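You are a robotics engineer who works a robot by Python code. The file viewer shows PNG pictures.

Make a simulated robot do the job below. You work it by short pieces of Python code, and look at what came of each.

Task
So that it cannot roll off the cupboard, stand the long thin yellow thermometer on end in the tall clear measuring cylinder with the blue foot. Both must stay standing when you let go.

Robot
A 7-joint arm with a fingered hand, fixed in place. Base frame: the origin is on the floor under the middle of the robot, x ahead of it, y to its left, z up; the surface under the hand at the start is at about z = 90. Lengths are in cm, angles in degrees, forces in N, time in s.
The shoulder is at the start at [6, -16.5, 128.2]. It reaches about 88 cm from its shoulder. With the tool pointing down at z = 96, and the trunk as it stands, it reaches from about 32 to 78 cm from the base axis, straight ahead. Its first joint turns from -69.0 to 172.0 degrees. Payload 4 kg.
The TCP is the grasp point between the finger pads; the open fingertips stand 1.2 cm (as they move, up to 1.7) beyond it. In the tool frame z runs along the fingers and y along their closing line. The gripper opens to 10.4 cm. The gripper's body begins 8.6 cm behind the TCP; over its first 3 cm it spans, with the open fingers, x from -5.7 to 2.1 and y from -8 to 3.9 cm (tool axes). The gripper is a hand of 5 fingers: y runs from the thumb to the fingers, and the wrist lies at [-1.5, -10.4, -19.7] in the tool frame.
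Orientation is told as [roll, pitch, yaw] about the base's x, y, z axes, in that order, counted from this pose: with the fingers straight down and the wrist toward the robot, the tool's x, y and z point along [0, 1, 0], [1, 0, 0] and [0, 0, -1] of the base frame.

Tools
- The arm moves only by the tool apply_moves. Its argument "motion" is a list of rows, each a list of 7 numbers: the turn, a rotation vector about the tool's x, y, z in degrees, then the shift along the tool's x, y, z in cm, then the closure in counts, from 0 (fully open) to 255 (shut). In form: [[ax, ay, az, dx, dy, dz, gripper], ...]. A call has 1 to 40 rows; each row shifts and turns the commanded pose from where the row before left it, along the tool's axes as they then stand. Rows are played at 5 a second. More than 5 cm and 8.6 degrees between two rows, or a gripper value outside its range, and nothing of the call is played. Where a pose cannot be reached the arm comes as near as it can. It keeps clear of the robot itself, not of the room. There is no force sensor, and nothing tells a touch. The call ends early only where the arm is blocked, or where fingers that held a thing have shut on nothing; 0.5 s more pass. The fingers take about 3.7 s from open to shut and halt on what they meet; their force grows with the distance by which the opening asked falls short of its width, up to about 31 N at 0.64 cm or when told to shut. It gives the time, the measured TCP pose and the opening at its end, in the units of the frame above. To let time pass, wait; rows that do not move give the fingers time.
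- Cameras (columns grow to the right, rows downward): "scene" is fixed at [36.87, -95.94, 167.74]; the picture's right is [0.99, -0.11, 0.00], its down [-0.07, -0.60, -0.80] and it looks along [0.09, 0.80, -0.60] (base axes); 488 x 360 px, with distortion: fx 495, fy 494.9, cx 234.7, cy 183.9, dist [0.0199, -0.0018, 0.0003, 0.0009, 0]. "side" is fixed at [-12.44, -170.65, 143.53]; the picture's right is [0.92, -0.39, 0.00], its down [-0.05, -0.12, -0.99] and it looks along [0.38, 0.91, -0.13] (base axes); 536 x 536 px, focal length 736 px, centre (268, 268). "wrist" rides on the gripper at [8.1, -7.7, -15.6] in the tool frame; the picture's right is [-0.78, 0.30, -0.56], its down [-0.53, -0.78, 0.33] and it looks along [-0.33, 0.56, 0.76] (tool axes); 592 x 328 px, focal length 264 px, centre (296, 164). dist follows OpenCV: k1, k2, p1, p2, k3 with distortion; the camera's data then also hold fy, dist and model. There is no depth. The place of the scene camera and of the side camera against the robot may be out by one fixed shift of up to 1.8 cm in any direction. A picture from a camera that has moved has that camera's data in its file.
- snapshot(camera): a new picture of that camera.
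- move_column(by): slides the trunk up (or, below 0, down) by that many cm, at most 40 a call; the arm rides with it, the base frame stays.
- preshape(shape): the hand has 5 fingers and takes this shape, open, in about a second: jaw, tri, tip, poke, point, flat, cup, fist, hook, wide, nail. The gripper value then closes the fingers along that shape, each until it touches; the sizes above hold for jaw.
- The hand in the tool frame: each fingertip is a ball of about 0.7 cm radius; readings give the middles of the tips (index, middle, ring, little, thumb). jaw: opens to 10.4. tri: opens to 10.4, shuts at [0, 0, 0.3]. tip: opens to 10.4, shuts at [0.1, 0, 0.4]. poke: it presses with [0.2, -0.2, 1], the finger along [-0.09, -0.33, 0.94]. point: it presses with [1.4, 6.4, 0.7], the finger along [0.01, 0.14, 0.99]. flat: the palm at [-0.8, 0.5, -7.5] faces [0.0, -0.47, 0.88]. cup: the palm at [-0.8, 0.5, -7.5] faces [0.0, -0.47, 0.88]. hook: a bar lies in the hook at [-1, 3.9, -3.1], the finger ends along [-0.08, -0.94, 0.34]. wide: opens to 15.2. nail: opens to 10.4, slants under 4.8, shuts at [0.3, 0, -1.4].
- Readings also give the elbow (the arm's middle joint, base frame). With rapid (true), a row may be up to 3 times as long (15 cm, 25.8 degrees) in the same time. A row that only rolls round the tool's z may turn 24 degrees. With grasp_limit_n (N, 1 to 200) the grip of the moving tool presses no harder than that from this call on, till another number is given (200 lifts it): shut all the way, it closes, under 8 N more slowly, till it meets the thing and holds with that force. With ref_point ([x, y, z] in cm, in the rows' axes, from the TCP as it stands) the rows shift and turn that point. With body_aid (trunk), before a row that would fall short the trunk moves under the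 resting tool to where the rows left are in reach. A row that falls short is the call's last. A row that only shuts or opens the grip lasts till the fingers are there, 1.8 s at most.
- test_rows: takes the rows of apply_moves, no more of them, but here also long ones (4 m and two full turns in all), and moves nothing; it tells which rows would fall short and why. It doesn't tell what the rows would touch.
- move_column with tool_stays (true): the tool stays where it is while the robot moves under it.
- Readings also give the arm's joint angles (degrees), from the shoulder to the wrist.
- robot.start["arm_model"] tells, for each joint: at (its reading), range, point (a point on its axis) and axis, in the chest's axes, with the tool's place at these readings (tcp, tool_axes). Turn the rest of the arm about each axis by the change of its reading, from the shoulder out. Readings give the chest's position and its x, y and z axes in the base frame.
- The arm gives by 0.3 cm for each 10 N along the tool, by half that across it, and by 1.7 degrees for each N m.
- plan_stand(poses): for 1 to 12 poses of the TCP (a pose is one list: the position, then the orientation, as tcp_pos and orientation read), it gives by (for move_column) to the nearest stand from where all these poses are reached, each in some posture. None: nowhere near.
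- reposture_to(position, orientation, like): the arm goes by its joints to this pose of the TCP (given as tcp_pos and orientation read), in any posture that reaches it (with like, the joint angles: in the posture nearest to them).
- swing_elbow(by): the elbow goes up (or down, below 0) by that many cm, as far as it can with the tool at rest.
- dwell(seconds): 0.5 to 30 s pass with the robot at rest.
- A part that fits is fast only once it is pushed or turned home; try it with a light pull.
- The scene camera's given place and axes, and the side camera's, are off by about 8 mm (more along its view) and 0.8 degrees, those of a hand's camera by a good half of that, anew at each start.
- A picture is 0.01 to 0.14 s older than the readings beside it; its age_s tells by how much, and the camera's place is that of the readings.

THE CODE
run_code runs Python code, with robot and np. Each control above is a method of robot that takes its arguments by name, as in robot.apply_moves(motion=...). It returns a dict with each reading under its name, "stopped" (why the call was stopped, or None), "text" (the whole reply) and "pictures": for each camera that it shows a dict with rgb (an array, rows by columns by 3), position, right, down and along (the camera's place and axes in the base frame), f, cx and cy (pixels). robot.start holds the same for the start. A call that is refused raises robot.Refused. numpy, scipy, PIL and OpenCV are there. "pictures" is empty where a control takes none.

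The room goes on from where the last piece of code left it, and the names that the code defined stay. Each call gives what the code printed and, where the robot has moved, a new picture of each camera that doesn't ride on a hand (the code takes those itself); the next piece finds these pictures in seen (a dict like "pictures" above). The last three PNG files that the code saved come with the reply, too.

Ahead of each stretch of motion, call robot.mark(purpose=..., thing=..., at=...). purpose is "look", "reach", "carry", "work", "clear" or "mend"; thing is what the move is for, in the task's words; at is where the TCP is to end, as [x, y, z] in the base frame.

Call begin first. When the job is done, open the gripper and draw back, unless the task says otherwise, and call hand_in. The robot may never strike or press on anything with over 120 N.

Request:
begin()

```text
The code runs in /workdir/runs/start0.
time: 0.0
tcp_pos: [42.22, -16.6, 135.48]
orientation: [0.1, 0.1, 0.0]
finger_gap: 10.39
shape: jaw
fingertips: [[0.63, 5.74, 0.38], [-1.07, 5.85, 0.42], [-2.81, 5.91, -0.02], [-4.27, 5.64, -1.92], [0.0, -5.91, 0.14]]
joint angles: [111.7, 54.6, -59.4, 118.5, -89.3, 110.0, -118.4]
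elbow: [25.06, -43.17, 137.13]
trunk travel left (down, up): [-77.7, 13.3]
chest position: [0.22, -0.35, 128.25]
chest axes: [[1.0, 0.0, -0.002], [0.0, 1.0, 0.0029], [0.002, -0.0029, 1.0]]
at 0 s; pictures: scene, side
```

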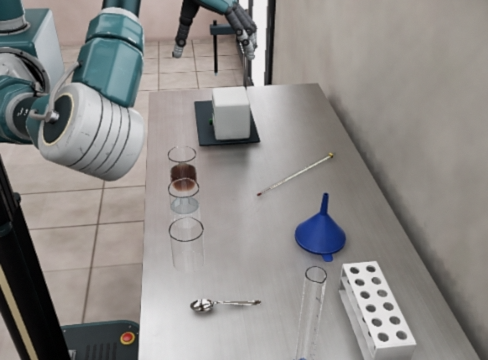

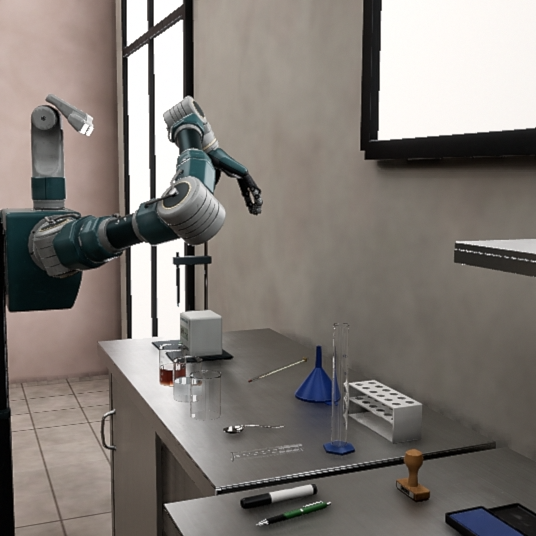

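```python
from PIL import Image
import cv2
st=robot.start
print(st.keys())
print(st['text'])
print(st['arm_model'])
for k,p in st['pictures'].items():
    print(k,{a:b for a,b in p.items() if a!='rgb'})
def up(p,box,s,name):
    im=Image.fromarray(p['rgb'] if isinstance(p,dict) else p).crop(box)
    im=im.resize((im.width*s,im.height*s),Image.BICUBIC); im.save(name)
S0=st['pictures']['scene'];D0=st['pictures']['side']
up(S0,(130,60,488,360),3,'a.png')
up(D0,(130,290,450,490),4,'b.png')
W0=robot.snapshot(camera='wrist')['pictures']['wrist']
print({a:b for a,b in W0.items() if a!='rgb'})
up(W0,(0,0,592,328),2,'c.png')
```

```text
dict_keys(['stopped', 'text', 'time', 'tcp_pos', 'orientation', 'finger_gap', 'shape', 'fingertips', 'joint angles', 'elbow', 'trunk travel left (down, up)', 'chest position', 'chest axes', 'pictures', 'arm_model'])
time: 0.0
tcp_pos: [42.22, -16.6, 135.48]
orientation: [0.1, 0.1, 0.0]
finger_gap: 10.39
shape: jaw
fingertips: [[0.63, 5.74, 0.38], [-1.07, 5.85, 0.42], [-2.81, 5.91, -0.02], [-4.27, 5.64, -1.92], [0.0, -5.91, 0.14]]
joint angles: [111.7, 54.6, -59.4, 118.5, -89.3, 110.0, -118.4]
elbow: [25.06, -43.17, 137.13]
trunk travel left (down, up): [-77.7, 13.3]
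chest position: [0.22, -0.35, 128.25]
chest axes: [[1.0, 0.0, -0.002], [0.0, 1.0, 0.0029], [0.002, -0.0029, 1.0]]
{'at': [111.69, 54.59, -59.39, 118.48, -89.34, 110.02, -118.39], 'range': [[-66.0, 170.0], [-23.0, 147.0], [-147.0, 147.0], [2.0, 144.0], [-164.0, 164.0], [-115.0, 115.0], [-172.0, 172.0]], 'point': [[5.75, -9.13, 0.03], [5.75, -16.13, 0.05], [11.23, -24.43, 2.27], [24.96, -42.81, 8.91], [27.88, -35.28, 15.52], [31.14, -17.25, 27.25], [34.46, -17.27, 22.87]], 'axis': [[0.0, -1.0, 0.0029], [0.3714, -0.0027, -0.9285], [0.538, -0.8144, 0.2176], [-0.705, -0.2932, 0.6458], [0.1496, 0.8286, 0.5395], [-0.7013, 0.4736, -0.5328], [0.6036, -0.003, -0.7973]], 'slides': [False, False, False, False, False, False, False], 'tcp': [41.63, -15.83, 7.55], 'tool_axes': [[0.0001, 1.0, -0.0037], [1.0, -0.0001, 0.0023], [0.0023, -0.0037, -1.0]]}
scene {'position': array([ 36.87, -95.94, 167.74]), 'right': array([ 0.9939, -0.1102,  0.    ]), 'down': array([-0.0661, -0.5963, -0.8001]), 'along': array([ 0.0882,  0.7952, -0.5999]), 'f': 495.0, 'cx': 234.7, 'cy': 183.9, 'fy': 494.9, 'dist': array([ 0.0199, -0.0018,  0.0003,  0.0009,  0.    ]), 'model': 'radial', 'age_s': 0.014}
wrist {'position': array([ 34.45,  -8.51, 151.09]), 'right': array([ 0.2954, -0.7775,  0.5552]), 'down': array([-0.777 , -0.5336, -0.3338]), 'along': array([ 0.5558, -0.3328, -0.7618]), 'f': 264.5, 'cx': 296.0, 'cy': 164.0, 'age_s': 0.016}
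side {'position': array([ -12.44, -170.65,  143.53]), 'right': array([ 0.9225, -0.386 ,  0.    ]), 'down': array([-0.0496, -0.1185, -0.9917]), 'along': array([ 0.3828,  0.9149, -0.1285]), 'f': 736.3, 'cx': 268.0, 'cy': 268.0, 'age_s': 0.044}
{'position': array([ 34.45,  -8.51, 151.09]), 'right': array([ 0.2954, -0.7775,  0.5552]), 'down': array([-0.777 , -0.5336, -0.3338]), 'along': array([ 0.5558, -0.3328, -0.7618]), 'f': 264.5, 'cx': 296.0, 'cy': 164.0, 'age_s': 0.016}
at 0 s; pictures: a.png, b.png, c.png
```

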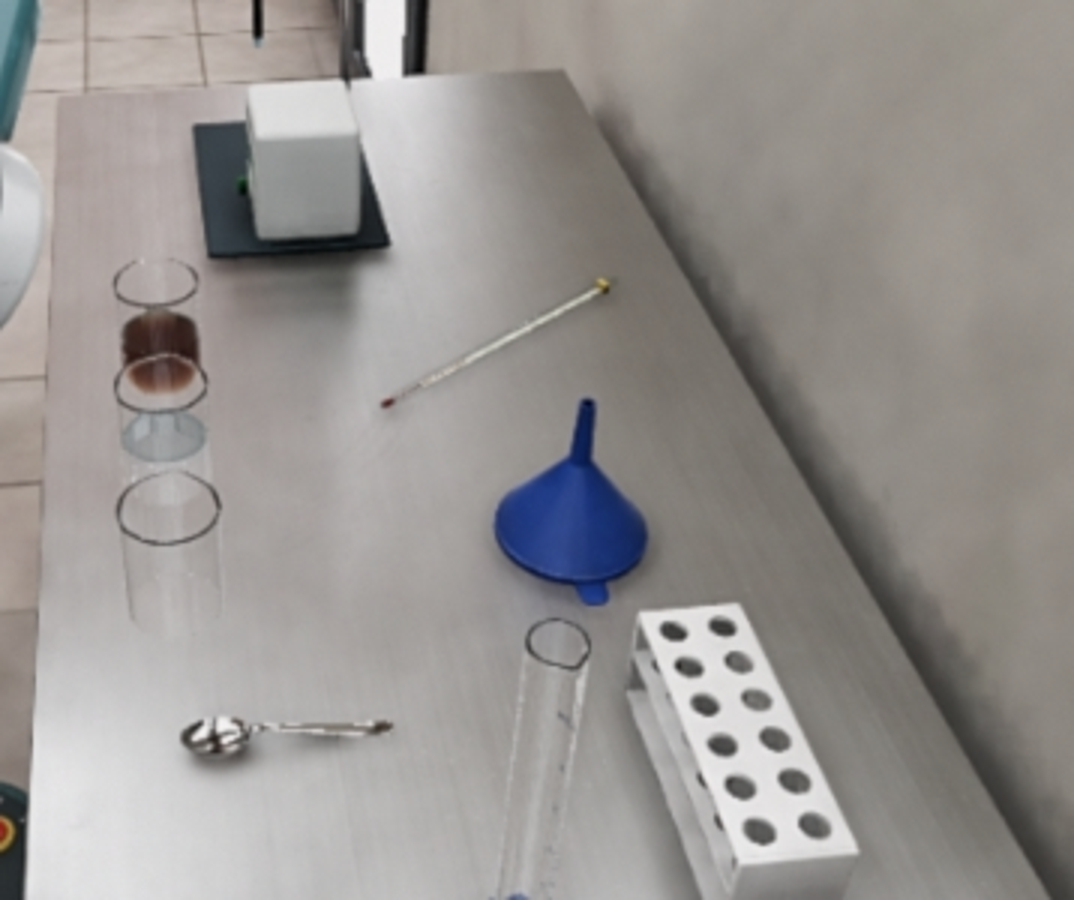

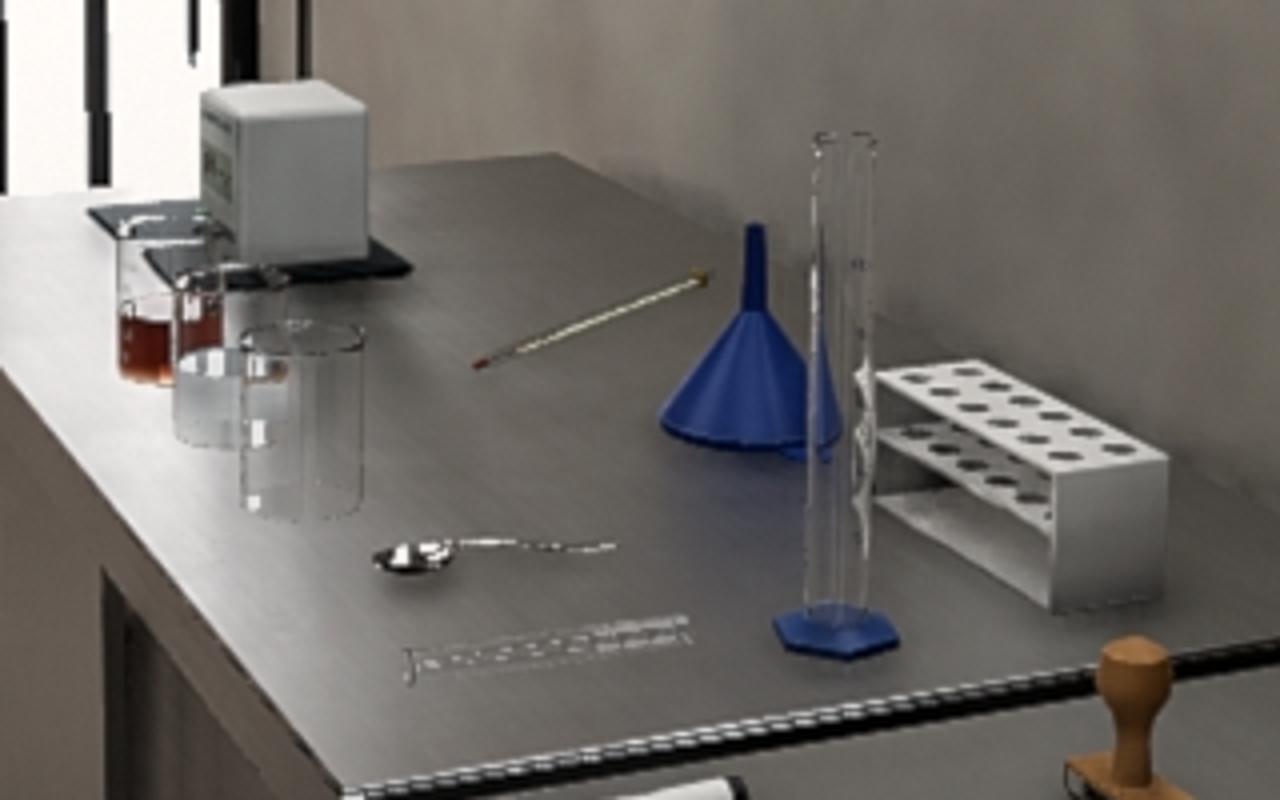

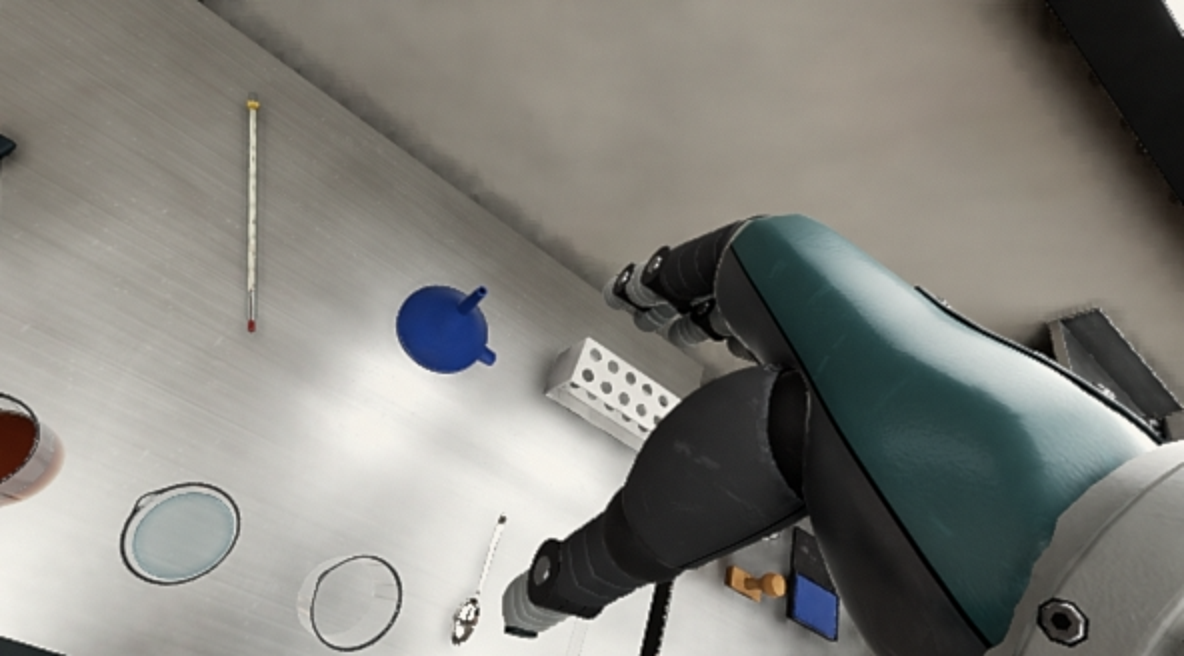

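```python
from scipy.spatial.transform import Rotation as Rot
def ray(p,u,v):
    f=p['f'];fy=p.get('fy',f)
    if 'dist' in p:
        K=np.array([[f,0,p['cx']],[0,fy,p['cy']],[0,0,1]])
        x,y=cv2.undistortPoints(np.array([[[u,v]]],float),K,np.array(p['dist']))[0,0]
    else: x,y=(u-p['cx'])/f,(v-p['cy'])/fy
    d=x*np.array(p['right'])+y*np.array(p['down'])+np.array(p['along'])
    return np.array(p['position'],float),d/np.linalg.norm(d)
def proj(p,X):
    d=np.array(X,float)-p['position']
    x,y=d@p['right']/(d@p['along']),d@p['down']/(d@p['along'])
    if 'dist' in p:
        k1,k2,p1,p2,k3=p['dist'];r=x*x+y*y;s=1+k1*r+k2*r*r
        x,y=x*s+2*p1*x*y+p2*(r+2*x*x),y*s+p1*(r+2*y*y)+2*p2*x*y
    return np.array([p['cx']+p['f']*x,p['cy']+p.get('fy',p['f'])*y])
def tri(obs):
    A=np.zeros((3,3));b=np.zeros(3);rs=[ray(*o) for o in obs]
    for o,d in rs:
        M=np.eye(3)-np.outer(d,d);A+=M;b+=M@o
    X=np.linalg.solve(A,b)
    return X,[round(float(np.linalg.norm(np.cross(X-o,d))),2) for o,d in rs]
def onz(p,u,v,z):
    o,d=ray(p,u,v);return o+d*(z-o[2])/d[2]
np.set_printoptions(precision=2,suppress=True)
s=lambda x,y:(S0,130+x/3-.5,60+y/3-.5)
d=lambda x,y:(D0,130+x/4-.5,290+y/4-.5)
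w=lambda x,y:(W0,x/2-.5,y/2-.5)
pts={'bulb':[s(387,403),d(480,364),w(252,326)],'cap':[s(602,286),d(699,277),w(253,104)],
'funneltip':[s(588,402),d(755,226),w(483,290)],'rim':[s(558,643),d(845,139)],'spoon end':[s(392,726),d(617,546),w(504,515)],
'rack':[s(639,612),d(874,373),w(588,337)],'tablecorner':[s(564,70),d(556,152)], 'beaker':[s(168,508),d(302,337),w(356,603)]}
for k,o in pts.items():
    print(k,*tri(o),[onz(*q,90.4) for q in o])
print(onz(*d(836,635),91))
up(S0,(245,140,345,210),10,'a.png')
up(D0,(300,310,380,465),6,'b.png')
up(W0,(86,35,166,175),7,'c.png')
```

```text
bulb [54.03  0.8  90.84] [0.46, 0.27, 0.34] [array([53.78,  1.74, 90.4 ]), array([54.35,  1.34, 90.4 ]), array([54.53,  0.8 , 90.4 ])]
cap [76.67 15.77 90.99] [0.65, 0.49, 0.54] [array([76.52, 17.21, 90.4 ]), array([77. , 16.1, 90.4]), array([77.73, 15.97, 90.4 ])]
funneltip [ 65.41 -15.79 102.69] [0.41, 0.43, 0.34] [array([70.68,  0.01, 90.4 ]), array([87.77, 28.63, 90.4 ]), array([ 73.72, -17.89,  90.4 ])]
rim [ 53.82 -48.35 114.74] [0.01, 0.01] [array([ 61.59, -26.49,  90.4 ]), array([109.85,  55.05,  90.4 ])]
spoon end [ 48.94 -32.71  90.33] [0.23, 0.22, 0.14] [array([ 48.97, -32.48,  90.4 ]), array([ 48.56, -33.47,  90.4 ]), array([ 48.98, -32.82,  90.4 ])]
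rack [ 67.02 -30.36  98.19] [1.99, 1.79, 3.7] [array([ 68.04, -24.2 ,  90.4 ]), array([ 76.78, -10.26,  90.4 ]), array([ 77.  , -34.73,  90.4 ])]
tablecorner [84.94 63.25 89.94] [0.68, 0.68] [array([84.26, 63.15, 90.4 ]), array([84.18, 59.82, 90.4 ])]
beaker [ 35.38 -19.89  99.69] [0.19, 0.22, 0.06] [array([34.96, -9.46, 90.4 ]), array([45.75, 11.9 , 90.4 ]), array([ 35.53, -21.89,  90.4 ])]
[ 52.5  -50.54  91.  ]
at 0 s; pictures: a.png, b.png, c.png
```

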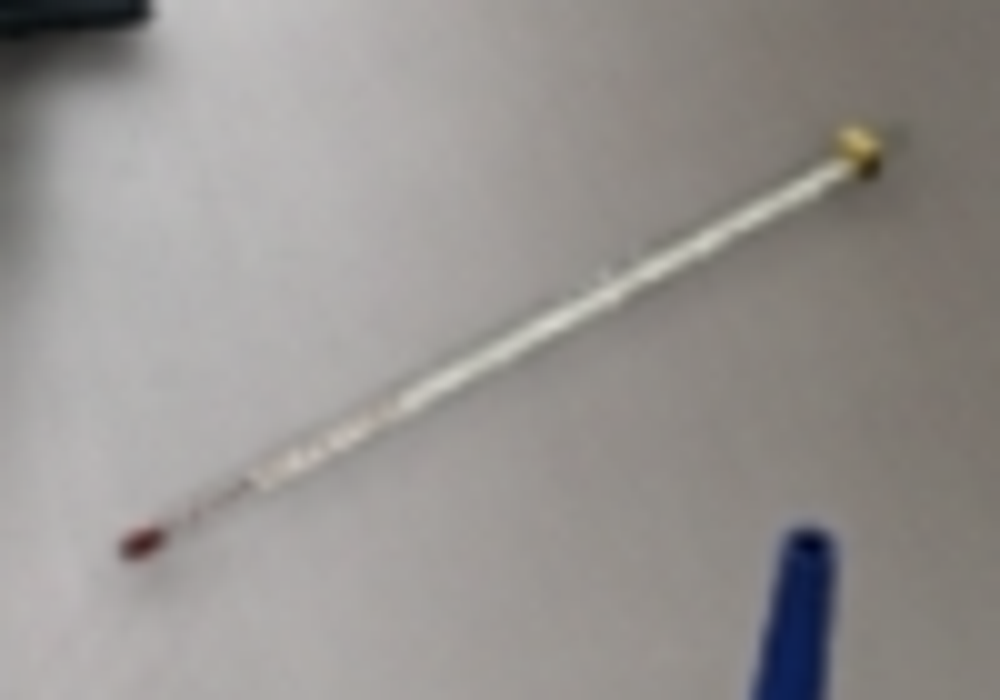

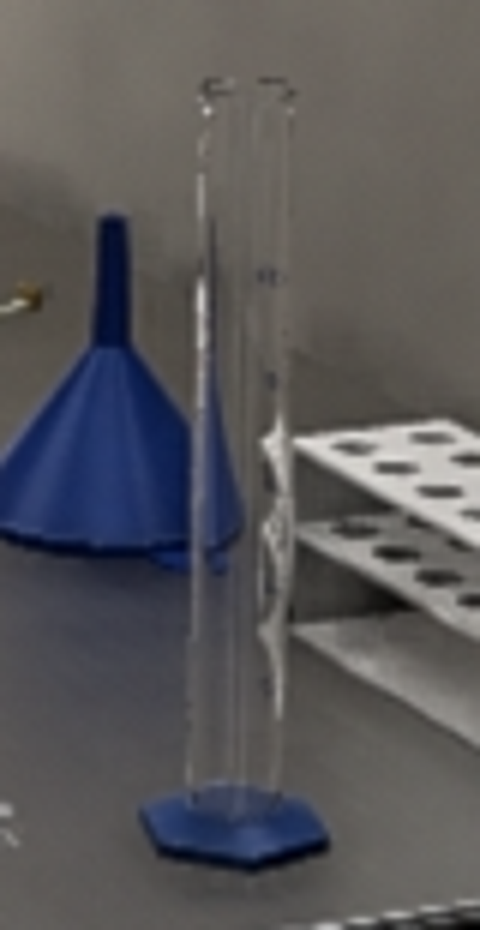

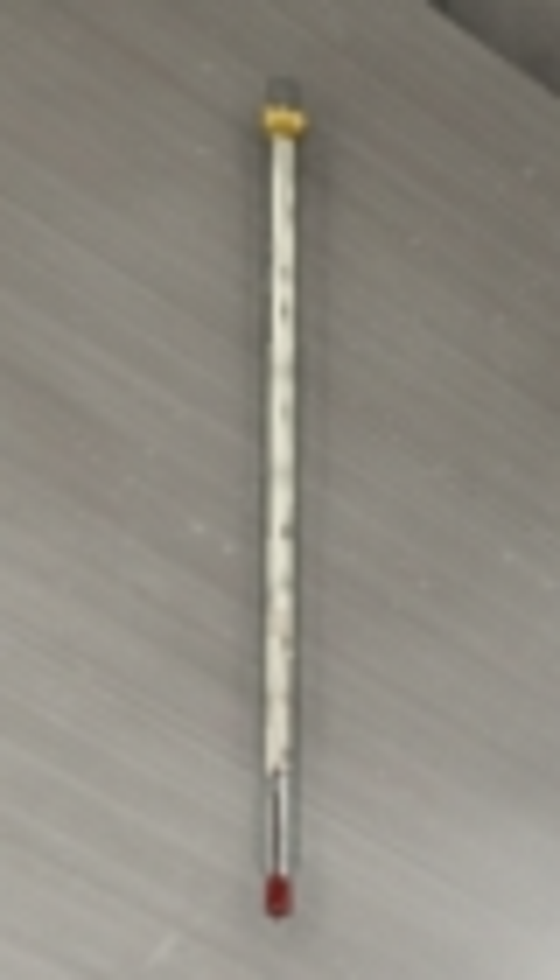

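```python
R0=np.array([[0,1,0],[1,0,0],[0,0,-1.]]).T
def ori2R(o): return Rot.from_euler('xyz',o,degrees=True).as_matrix()@R0
def R2ori(R): return Rot.from_matrix(R@R0.T).as_euler('xyz',degrees=True)
def rv(a,deg): return Rot.from_rotvec(np.array(a,float)/np.linalg.norm(a)*np.radians(deg)).as_matrix()
bulb=np.array([54.3,0.8,90.5]);cap=np.array([77.2,15.9,90.7])
u=(cap-bulb);u[2]=0;u/=np.linalg.norm(u);ang=np.degrees(np.arctan2(u[1],u[0]));print(ang)
def Rg(th,skew=0,roll=0): return rv([0,0,1],ang-90+skew)@R0@rv([1,0,0],roll)@rv([0,1,0],th)
for back in [1.3,3,6,9,12]:
  for skew in [0,10]:
    for th in [0,10,15,20,25,30,35,40]:
        P=cap-u*back;P[2]=91.2;R=Rg(th,skew)
        r=robot.plan_stand(poses=[list(P)+list(R2ori(R))])
        W=P+R@[-1.5,-10.4,-19.7]
        if r.get('by') is not None:
            print(back,skew,th,R[:,2],W,np.linalg.norm((W-[6,-16.5,0])[:2]).round(1),r['text'][:150]);break
print(r)
up(S0,(150,0,290,160),6,'a.png')
up(D0,(150,90,290,370),4,'b.png')
up(W0,(230,90,480,328),4,'c.png')
```

```text
33.40040477888365
1.3 0 40 [ 0.54  0.35 -0.77] [ 58.86  16.26 105.33] 62.2 by: -20.0
1.3 10 35 [ 0.42  0.39 -0.82] [ 59.87  14.13 106.48] 62.0 by: -20.0
3 0 35 [ 0.48  0.32 -0.82] [ 58.51  16.03 106.48] 61.8 by: -20.0
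3 10 30 [ 0.36  0.34 -0.87] [ 59.45  14.14 107.51] 61.6 by: -20.0
6 0 25 [ 0.35  0.23 -0.91] [ 58.38  15.95 108.42] 61.6 by: -20.0
6 10 20 [ 0.25  0.23 -0.94] [ 59.13  14.56 109.2 ] 61.5 by: -20.0
9 0 15 [ 0.22  0.14 -0.97] [ 58.5   16.02 109.84] 61.8 by: -10.0
9 10 10 [ 0.13  0.12 -0.98] [ 58.98  15.14 110.34] 61.7 by: -10.0
12 0 10 [ 0.14  0.1  -0.98] [ 57.37  15.28 110.34] 60.4 by: -10.0
12 10 0 [ 0.  0. -1.] [ 58.95  15.82 110.9 ] 62.0 by: -10.0
{'stopped': None, 'text': 'by: -10.0', 'by': -10.0, 'pictures': {}}
at 0 s; pictures: scene, side, a.png, b.png, c.png
```

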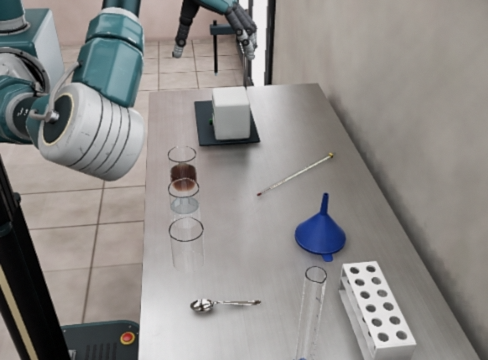

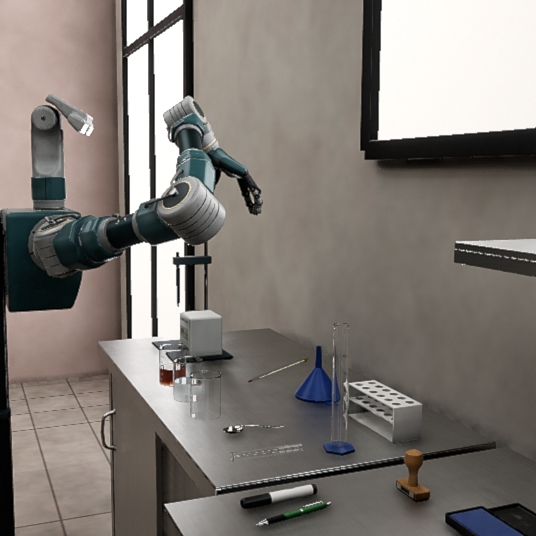

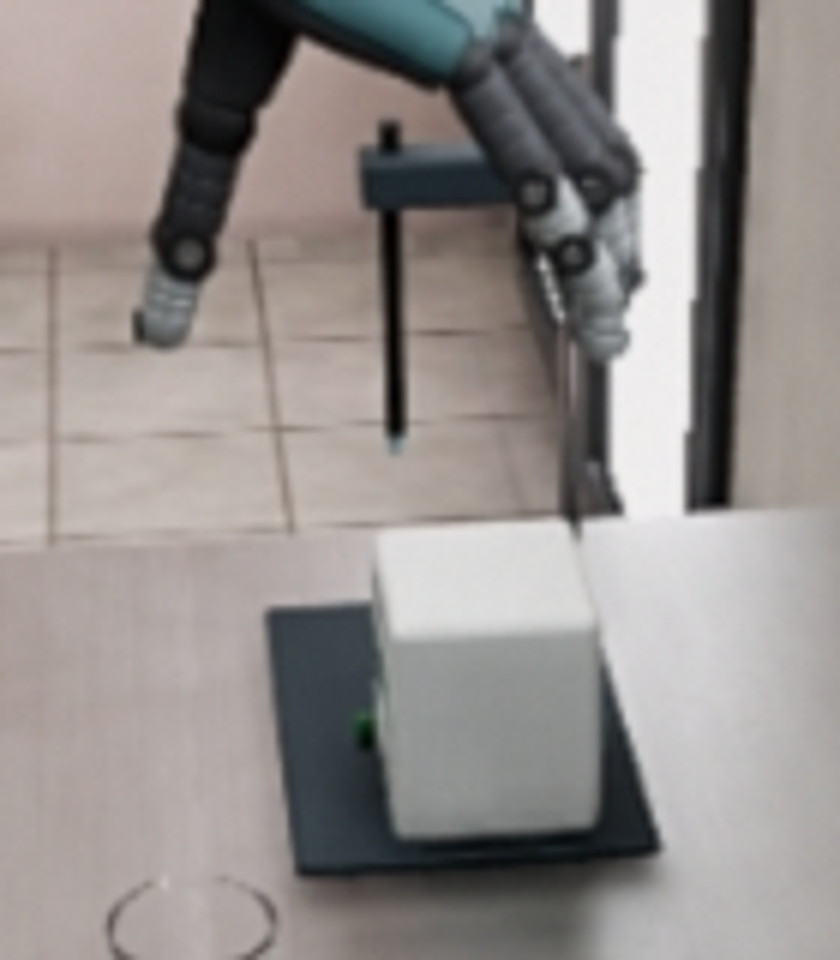

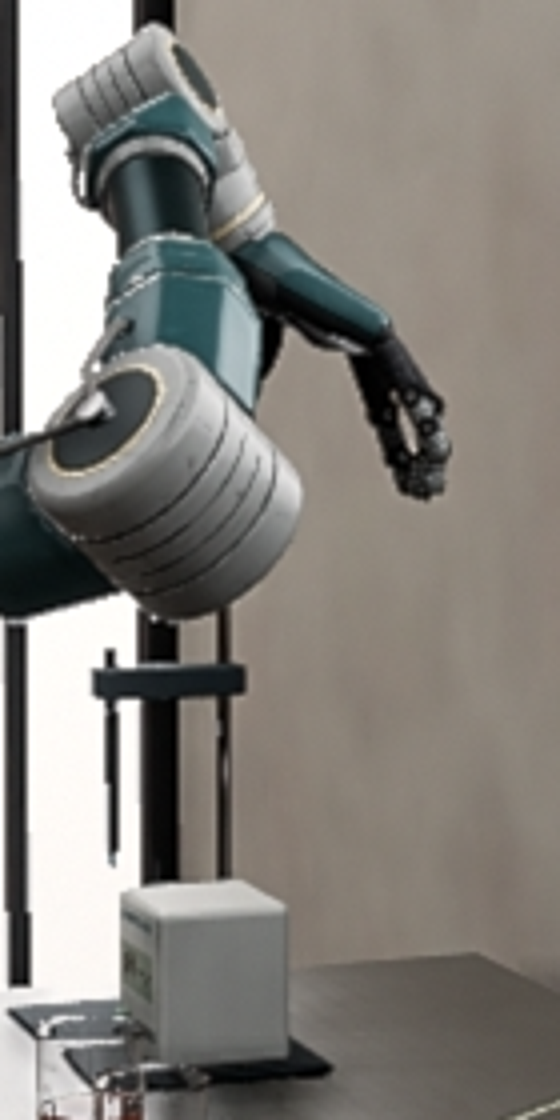

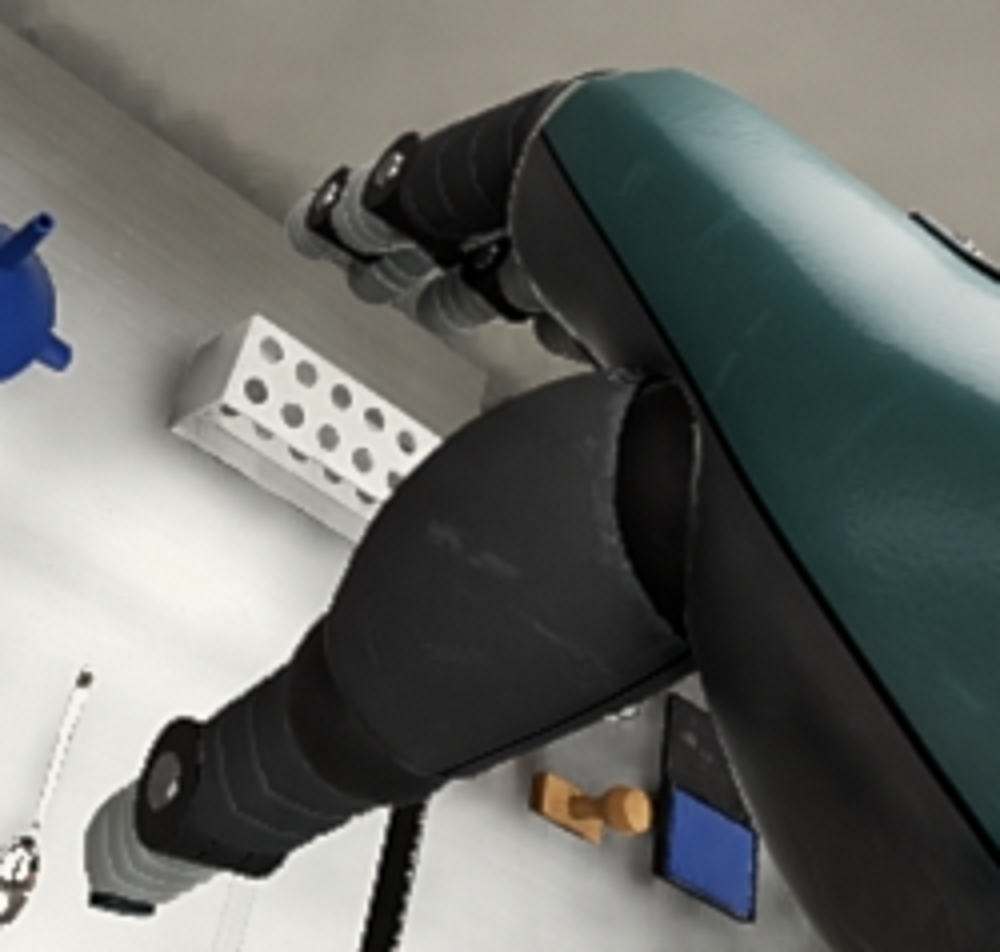

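```python
s2=lambda x,y:(S0,150+x/6-.5,y/6-.5)
d2=lambda x,y:(D0,150+x/4-.5,90+y/4-.5)
for k,o in {'probe tip':[s2(395,452),d2(113,866)],'probe top':[s2(389,122),d2(110,650)],'box top FR':[s2(596,628),d2(290,908)],'box top FL':[s2(392,638),d2(160,918)],
  'plate FR':[s2(660,850),d2(333,1068)],'plate BL':[s2(267,608),d2(8,1010)]}.items():
    print(k,*tri(o))
am=st['arm_model']
def fk(q,chest):
    R=np.eye(3);t=np.zeros(3);P=[]
    for i in range(7):
        p=np.array(am['point'][i]);a=np.array(am['axis'][i])
        P.append(R@p+t)
        Ri=rv(a,q[i]-am['at'][i]);t=t+R@(p-Ri@p);R=R@Ri
    C=np.array(st['chest axes']).T
    return C@(R@am['tcp']+t)+chest, C@R@np.array(am['tool_axes']).T,[C@p+chest for p in P]
print(fk(st['joint angles'],np.array(st['chest position'])))
def rows_from(P0,Rr,poses):
    rows=[];P=np.array(P0,float);R=Rr.copy()
    for Pn,Rn,g in poses:
        rows.append([float(x) for x in list(np.degrees(Rot.from_matrix(R.T@Rn).as_rotvec()))+list(R.T@(np.array(Pn)-P))+[g]])
        P,R=np.array(Pn,float),Rn
    return rows
Pc=np.array(st['tcp_pos']);Rc=ori2R(st['orientation'])
def Rpsi(psi,th=0,roll=0): return rv([0,0,1],psi-90)@R0@rv([1,0,0],roll)@rv([0,1,0],th)
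for back in [14,15,16,17,18]:
    G=cap-u*back;G[2]=91.1
    r=robot.test_rows(motion=rows_from(Pc,Rc,[(G+[0,0,10],Rg(0),0),(G,Rg(0),0)]))
    print(back,G,r['text'])
print(r.keys())
```

```text
probe tip [ 46.96  43.84 103.64] [0.65, 0.65]
probe top [ 47.06  44.01 120.2 ] [0.67, 0.67]
box top FR [ 54.7   25.13 103.11] [0.59, 0.59]
box top FL [ 45.24  25.38 103.06] [0.51, 0.51]
plate FR [57.96 25.1  91.03] [0.47, 0.47]
plate BL [40.26 50.94 91.56] [0.72, 0.72]
(array([ 41.85, -16.19, 135.66]), array([[-0.,  1.,  0.],
       [ 1.,  0., -0.],
       [-0.,  0., -1.]]), [array([  5.97,  -9.48, 128.24]), array([  5.97, -16.48, 128.24]), array([ 11.45, -24.79, 130.43]), array([ 25.19, -43.19, 136.99]), array([ 28.12, -35.68, 143.61]), array([ 31.41, -17.68, 155.38]), array([ 34.72, -17.68, 151.  ])])
14 [65.51  8.19 91.1 ] every row is in reach
fingertips at the last pose, as now bent (base frame): [[69.1, 3.8, 90.9], [67.7, 2.8, 90.8], [66.3, 1.8, 91.2], [64.9, 1.2, 93.1], [62.1, 13.2, 91.0]]
15 [64.68  7.64 91.1 ] every row is in reach
fingertips at the last pose, as now bent (base frame): [[68.2, 3.2, 90.9], [66.9, 2.2, 90.8], [65.4, 1.3, 91.2], [64.1, 0.6, 93.1], [61.3, 12.7, 91.0]]
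16 [63.84  7.09 91.1 ] every row is in reach
fingertips at the last pose, as now bent (base frame): [[67.4, 2.7, 90.9], [66.0, 1.7, 90.8], [64.6, 0.7, 91.2], [63.2, 0.1, 93.1], [60.4, 12.1, 91.0]]
17 [63.01  6.54 91.1 ] every row is in reach
fingertips at the last pose, as now bent (base frame): [[66.6, 2.1, 90.9], [65.2, 1.1, 90.8], [63.8, 0.2, 91.2], [62.4, -0.5, 93.1], [59.6, 11.6, 91.0]]
18 [62.17  5.99 91.1 ] every row is in reach
fingertips at the last pose, as now bent (base frame): [[65.7, 1.6, 90.9], [64.4, 0.6, 90.8], [62.9, -0.4, 91.2], [61.6, -1.0, 93.1], [58.8, 11.0, 91.0]]
dict_keys(['stopped', 'text', 'every row is in reach', 'fingertips at the last pose, as now bent (base frame)', 'pictures'])
at 0 s; pictures: scene, side
```

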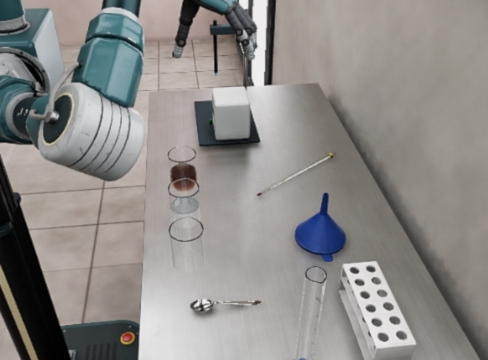

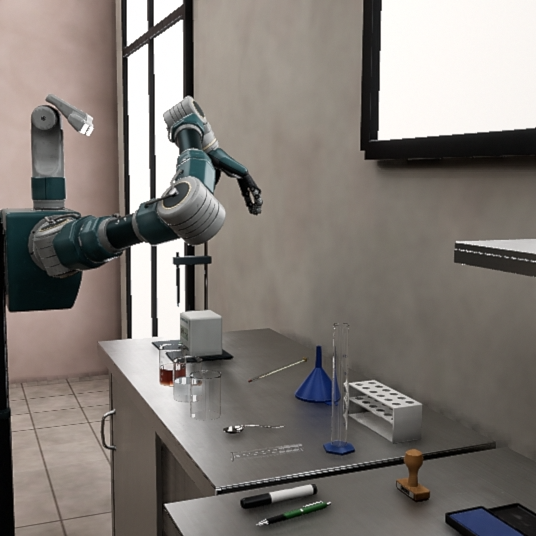

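```python
for th in [15,20,25,30,35,40]:
    G=cap-u*1.5;G[2]=91.2
    r=robot.test_rows(motion=rows_from(Pc,Rc,[(G+[0,0,10],Rg(th),0),(G,Rg(th),0)]))
    print(th,r['text'].split('fingertips')[0][:300])
from scipy.optimize import least_squares
def ik(P,R,q0,chest=np.array(st['chest position'])):
    lo,hi=np.array(am['range']).T
    def f(q):
        p,r,_=fk(q,chest);return np.r_[p-P,30*Rot.from_matrix(r@R.T).as_rotvec(),0.003*(q-q0)]
    s_=least_squares(f,np.clip(q0,lo+.01,hi-.01),bounds=(lo,hi));return s_.x,np.linalg.norm(s_.fun[:6])
def slerp(Ra,Rb,t): return Ra@Rot.from_rotvec(t*Rot.from_matrix(Ra.T@Rb).as_rotvec()).as_matrix()
def simik(P,R,q,poses,n=6):
    q=np.array(q,float)
    for Pn,Rn,g in poses:
        for t in np.linspace(0,1,n+1)[1:]:
            q,e=ik(P+(Pn-P)*t,slerp(R,Rn,t),q)
        P,R=Pn,Rn;J=fk(q,np.array(st['chest position']))[2]
        print('  ',Pn,q.round(0),round(e,2),'elbow',J[3].round(0),'wrist',J[5].round(0))
rim=np.array([53.8,-48.4,114.7]);Z=np.array([0,0,1.])
G1=cap-u*14;G1[2]=91.1
for psi,M,phi in [(33.4,G1-u*18,30),(60,np.array([51,-3,91.1]),35)]:
    u2=np.array([np.cos(np.radians(psi)),np.sin(np.radians(psi)),0]);G2=M+u2*12.6;th=-15
    poses=[(G1+10*Z,Rpsi(ang),0),(G1,Rpsi(ang),0),(M,Rpsi(psi),0),(G2,Rpsi(psi,th),0),(np.array([55,-22,135.]),Rpsi(45,th+75),0),(rim+30*Z,Rpsi(phi,th+90),0),(rim+2.5*Z,Rpsi(phi,th+90),0)]
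    r=robot.test_rows(motion=rows_from(Pc,Rc,poses));print(psi,r['text'].split('fingertips')[0][:500])
    simik(Pc,Rc,st['joint angles'],poses)
```

```text
15 would fall short: row 1, 2 (row 1: joint 2 at its end (1 is at the shoulder); short by 3.9 cm and 4.0 degrees; no clear posture reaches the last pose from here; with body_aid the robot looks for a place from which the rows are in reach)

20 would fall short: row 1, 2 (row 1: joint 2 at its end (1 is at the shoulder); short by 2.4 cm and 3.0 degrees; no clear posture reaches the last pose from here; with body_aid the robot looks for a place from which the rows are in reach)

25 would fall short: row 1, 2 (row 1: joint 2 at its end (1 is at the shoulder); short by 0.9 cm and 1.0 degrees; the last pose is in reach with the trunk moved by -20.0 cm; with body_aid the robot looks for a place from which the rows are in reach)

30 would fall short: row 2 (row 2: joint 2 at its end (1 is at the shoulder); short by 6.3 cm and 0.0 degrees; the last pose is in reach with the trunk moved by -10.0 cm; with body_aid the robot looks for a place from which the rows are in reach)

35 would fall short: row 2 (row 2: joint 2 at its end (1 is at the shoulder); short by 1.7 cm and 0.0 degrees; the last pose is in reach with the trunk moved by -5.0 cm; with body_aid the robot looks for a place from which the rows are in reach)

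40 every row is in reach

33.4 every row is in reach

   [ 65.51   8.19 101.1 ] [  83.   -9.  -91.   46. -130.   99.  -69.] 0.0 elbow [ 39.  -9. 124.] wrist [ 59.  16. 121.]
   [65.51  8.19 91.1 ] [  73.  -14.  -95.   34. -133.   89.  -68.] 0.0 elbow [ 37.  -6. 119.] wrist [ 59.  16. 111.]
   [50.48 -1.72 91.1 ] [  71.   17.  -97.   96. -134.  107.  -43.] 0.0 elbow [ 37. -25. 117.] wrist [ 43.   6. 111.]
   [61.    5.22 91.1 ] [  74.  -13.  -97.   36. -128.  100.  -76.] 0.0 elbow [ 37.  -7. 119.] wrist [ 58.  16. 111.]
   [ 55. -22. 135.] [  90.   75.  -59.  124. -119.   68.  -62.] 0.0 elbow [ 16. -49. 129.] wrist [ 35. -27. 144.]
   [ 53.8 -48.4 144.7] [  92.   93.  -56.   98. -104.   50.  -83.] 0.0 elbow [  6. -51. 129.] wrist [ 32. -49. 148.]
   [ 53.8 -48.4 117.2] [ 112.  105. -120.  108. -163.   14.  -32.] 0.0 elbow [ -0. -50. 125.] wrist [ 32. -49. 121.]
60 every row is in reach

   [ 65.51   8.19 101.1 ] [  83.   -9.  -91.   46. -130.   99.  -69.] 0.0 elbow [ 39.  -9. 124.] wrist [ 59.  16. 121.]
   [65.51  8.19 91.1 ] [  73.  -14.  -95.   34. -133.   89.  -68.] 0.0 elbow [ 37.  -6. 119.] wrist [ 59.  16. 111.]
   [51.  -3.  91.1] [  75.   26. -104.  106. -142.   92.  -62.] 0.0 elbow [ 36. -29. 120.] wrist [ 41.   1. 111.]
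   [57.3   7.91 91.1 ] [  76.   -4. -102.   65. -132.   96.  -80.] 0.0 elbow [ 39. -12. 120.] wrist [ 50.  16. 111.]
   [ 55. -22. 135.] [  94.   76.  -64.  124. -119.   67.  -61.] 0.0 elbow [ 16. -49. 130.] wrist [ 35. -27. 144.]
   [ 53.8 -48.4 144.7] [ 97.  92. -60.  95. -95.  49. -92.] 0.0 elbow [  6. -51. 129.] wrist [ 32. -51. 148.]
   [ 53.8 -48.4 117.2] [ 113.  105. -121.  104. -134.    7.  -61.] 0.01 elbow [  0. -50. 125.] wrist [ 32. -51. 121.]
at 0 s; pictures: scene, side
```

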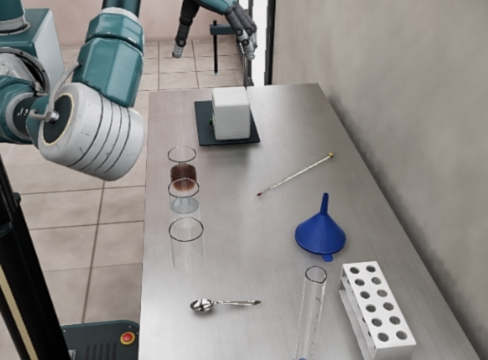

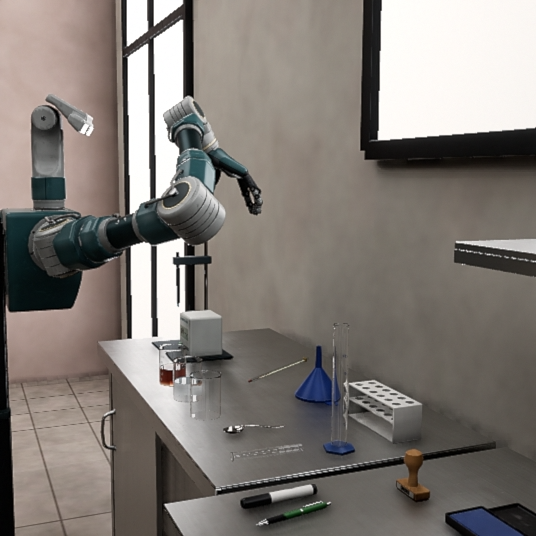

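```python
robot.mark(purpose='reach',thing='long thin yellow thermometer',at=[float(x) for x in G1])
cur=robot.preshape(shape='tip');print(cur['text'])
def snap(c): return robot.snapshot(camera=c)['pictures'][c]
S1,D1,W1=snap('scene'),snap('side'),snap('wrist');c1=cur
up(S1,(160,0,280,80),8,'a.png')
up(D1,(200,140,280,230),10,'b.png')
up(W1,(230,90,480,328),4,'c.png')
```

```text
time: 0.9
tcp_pos: [42.21, -16.65, 135.48]
orientation: [0.2, 0.1, 0.0]
finger_gap: 10.3
shape: tip
fingertips: [[0.13, 5.76, 0.27], [-0.86, -0.39, -4.2], [-2.48, -0.82, -4.98], [-3.64, -0.93, -5.6], [0.0, -5.91, 0.14]]
joint angles: [111.7, 54.7, -59.4, 118.5, -89.3, 110.0, -118.4]
elbow: [25.06, -43.17, 137.13]
trunk travel left (down, up): [-77.7, 13.3]
chest position: [0.21, -0.34, 128.25]
chest axes: [[1.0, 0.0, -0.0019], [0.0, 1.0, 0.0029], [0.0019, -0.0029, 1.0]]
at 1 s; pictures: scene, side, a.png, b.png, c.png
```

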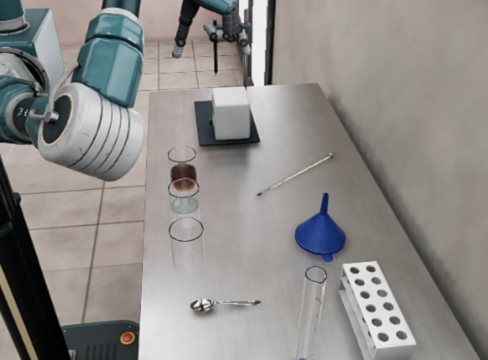

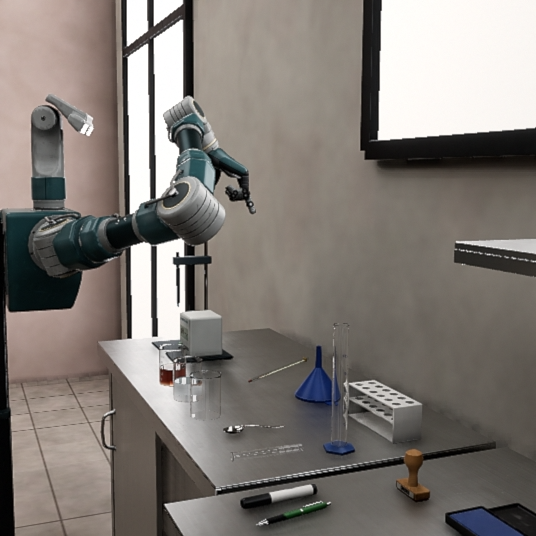

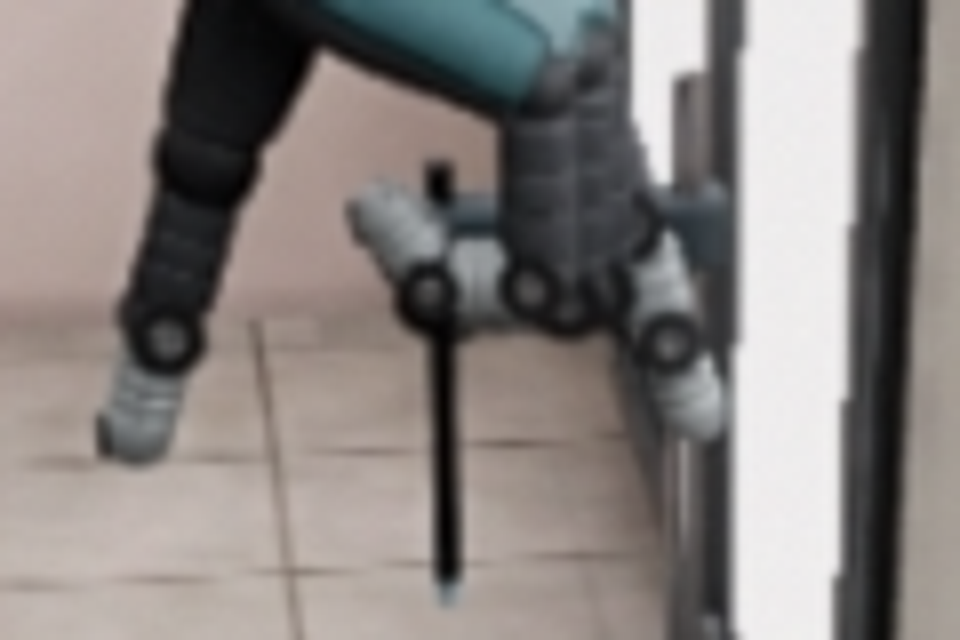

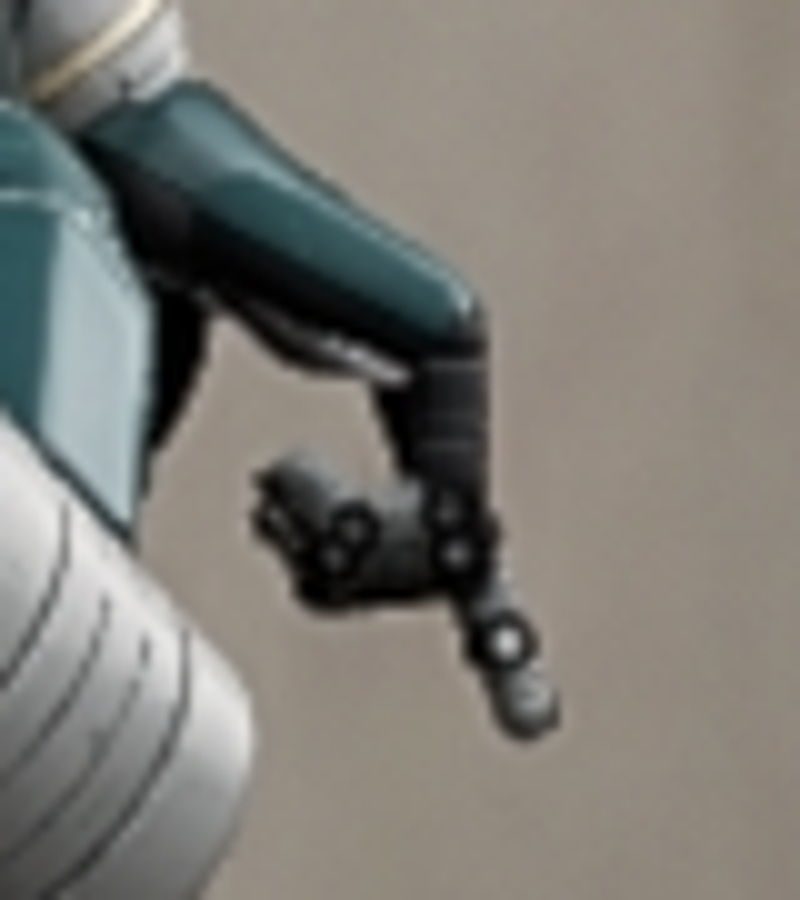

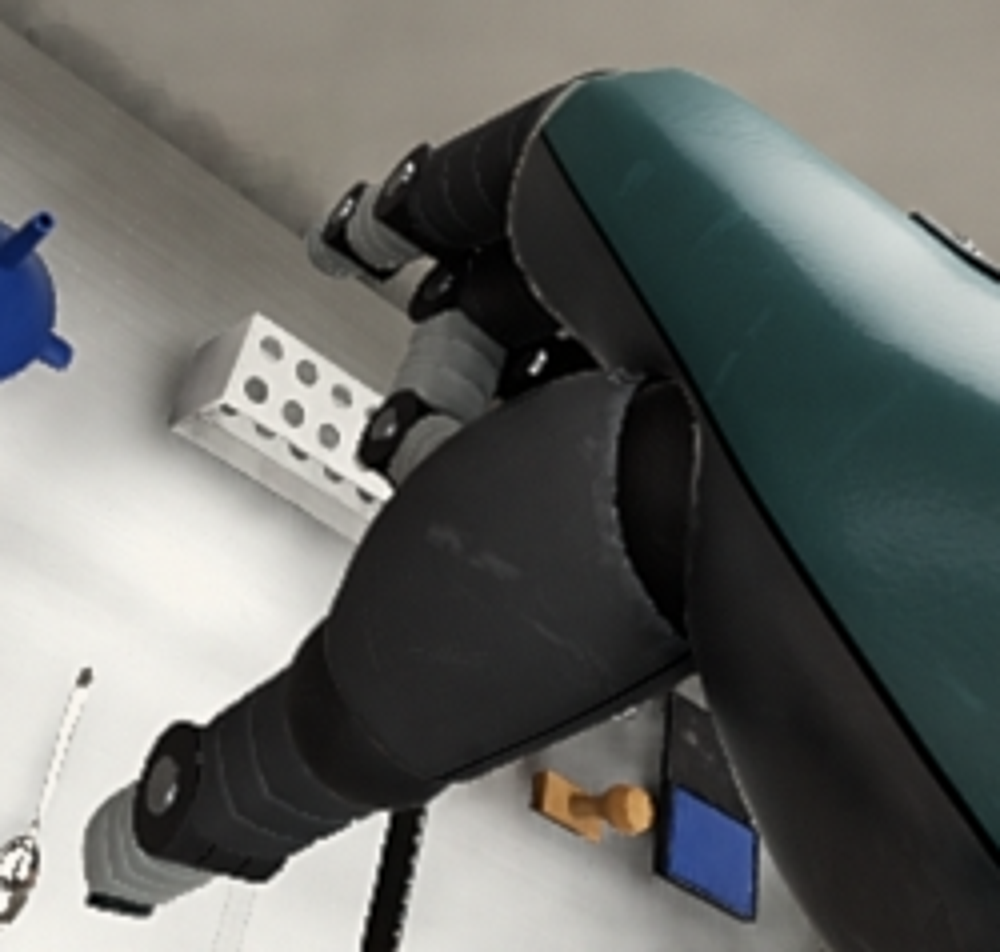

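```python
from math import comb
def bez(cp,t):
    n=len(cp)-1;return sum(comb(n,i)*(1-t)**(n-i)*t**i*np.array(c,float) for i,c in enumerate(cp))
def ease(t,a=0.25):
    v=1/(1-a)
    if t<a: return v*t*t/(2*a)
    if t>1-a: return 1-v*(1-t)**2/(2*a)
    return v*(t-a/2)
def curve(cp,Ra,Rb,ga,gb,n,rfrac=1.0,a=0.25):
    ts=np.linspace(0,1,400);pts=np.array([bez(cp,t) for t in ts]);L=np.r_[0,np.cumsum(np.linalg.norm(np.diff(pts,axis=0),axis=1))]
    out=[]
    for i in range(1,n+1):
        s_=ease(i/n,a);t=np.interp(s_*L[-1],L,ts);k=ease(min(1,i/n/rfrac),a)
        out.append((bez(cp,t),slerp(Ra,Rb,k),round(ga+(gb-ga)*min(1,i/n/rfrac))))
    return out
def pose(r): return np.array(r['tcp_pos']),ori2R(r['orientation'])
def go(poses,start=None,**kw):
    global cur
    P,R=start if start is not None else pose(cur)
    cur=robot.apply_moves(motion=rows_from(P,R,poses),**kw);print(cur['text']);print('aim',poses[-1][0],R2ori(poses[-1][1]),cur['stopped'])
    return cur
log=[]
def shots():
    e={'cur':cur,'S':snap('scene'),'D':snap('side'),'W':snap('wrist')};log.append(e);return e
P,R=pose(cur)
A1=G1+[0,0,6]
ps=curve([P,P+[14,15,-12],A1+[0,0,12],A1],R,Rpsi(ang),0,170,20,0.9)
print(robot.test_rows(motion=rows_from(P,R,ps))['text'][:100])
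robot.mark(purpose='reach',thing='long thin yellow thermometer',at=[float(x) for x in G1])
go(ps);e=shots()
up(e['W'],(0,0,592,328),2,'c.png')
up(e['S'],(240,110,350,210),9,'a.png')
up(e['D'],(230,310,330,400),10,'b.png')
```

```text
every row is in reach
fingertips at the last pose, as now bent (base frame): [[68.6, 3.5, 96.9], [64
time: 5.9
tcp_pos: [65.29, 8.2, 97.18]
orientation: [-0.3, -0.2, -56.6]
finger_gap: 3.42
shape: tip
fingertips: [[-0.02, 2.41, 0.36], [-0.85, -0.43, -4.69], [-2.49, -0.75, -5.53], [-3.68, -0.73, -6.18], [-0.01, -2.52, 0.32]]
joint angles: [80.6, -9.9, -96.1, 45.0, -127.7, 95.5, -66.4]
elbow: [38.51, -8.84, 122.66]
joints allow a turn about the tool's z of: [10.0, -100.0]
trunk travel left (down, up): [-77.7, 13.3]
chest position: [0.45, -0.08, 128.24]
chest axes: [[1.0, 0.0, -0.0034], [0.0, 1.0, 0.0003], [0.0034, -0.0003, 1.0]]
aim [65.51  8.19 97.1 ] [  0.    0.  -56.6] None
at 6 s; pictures: scene, side, c.png, a.png, b.png
```

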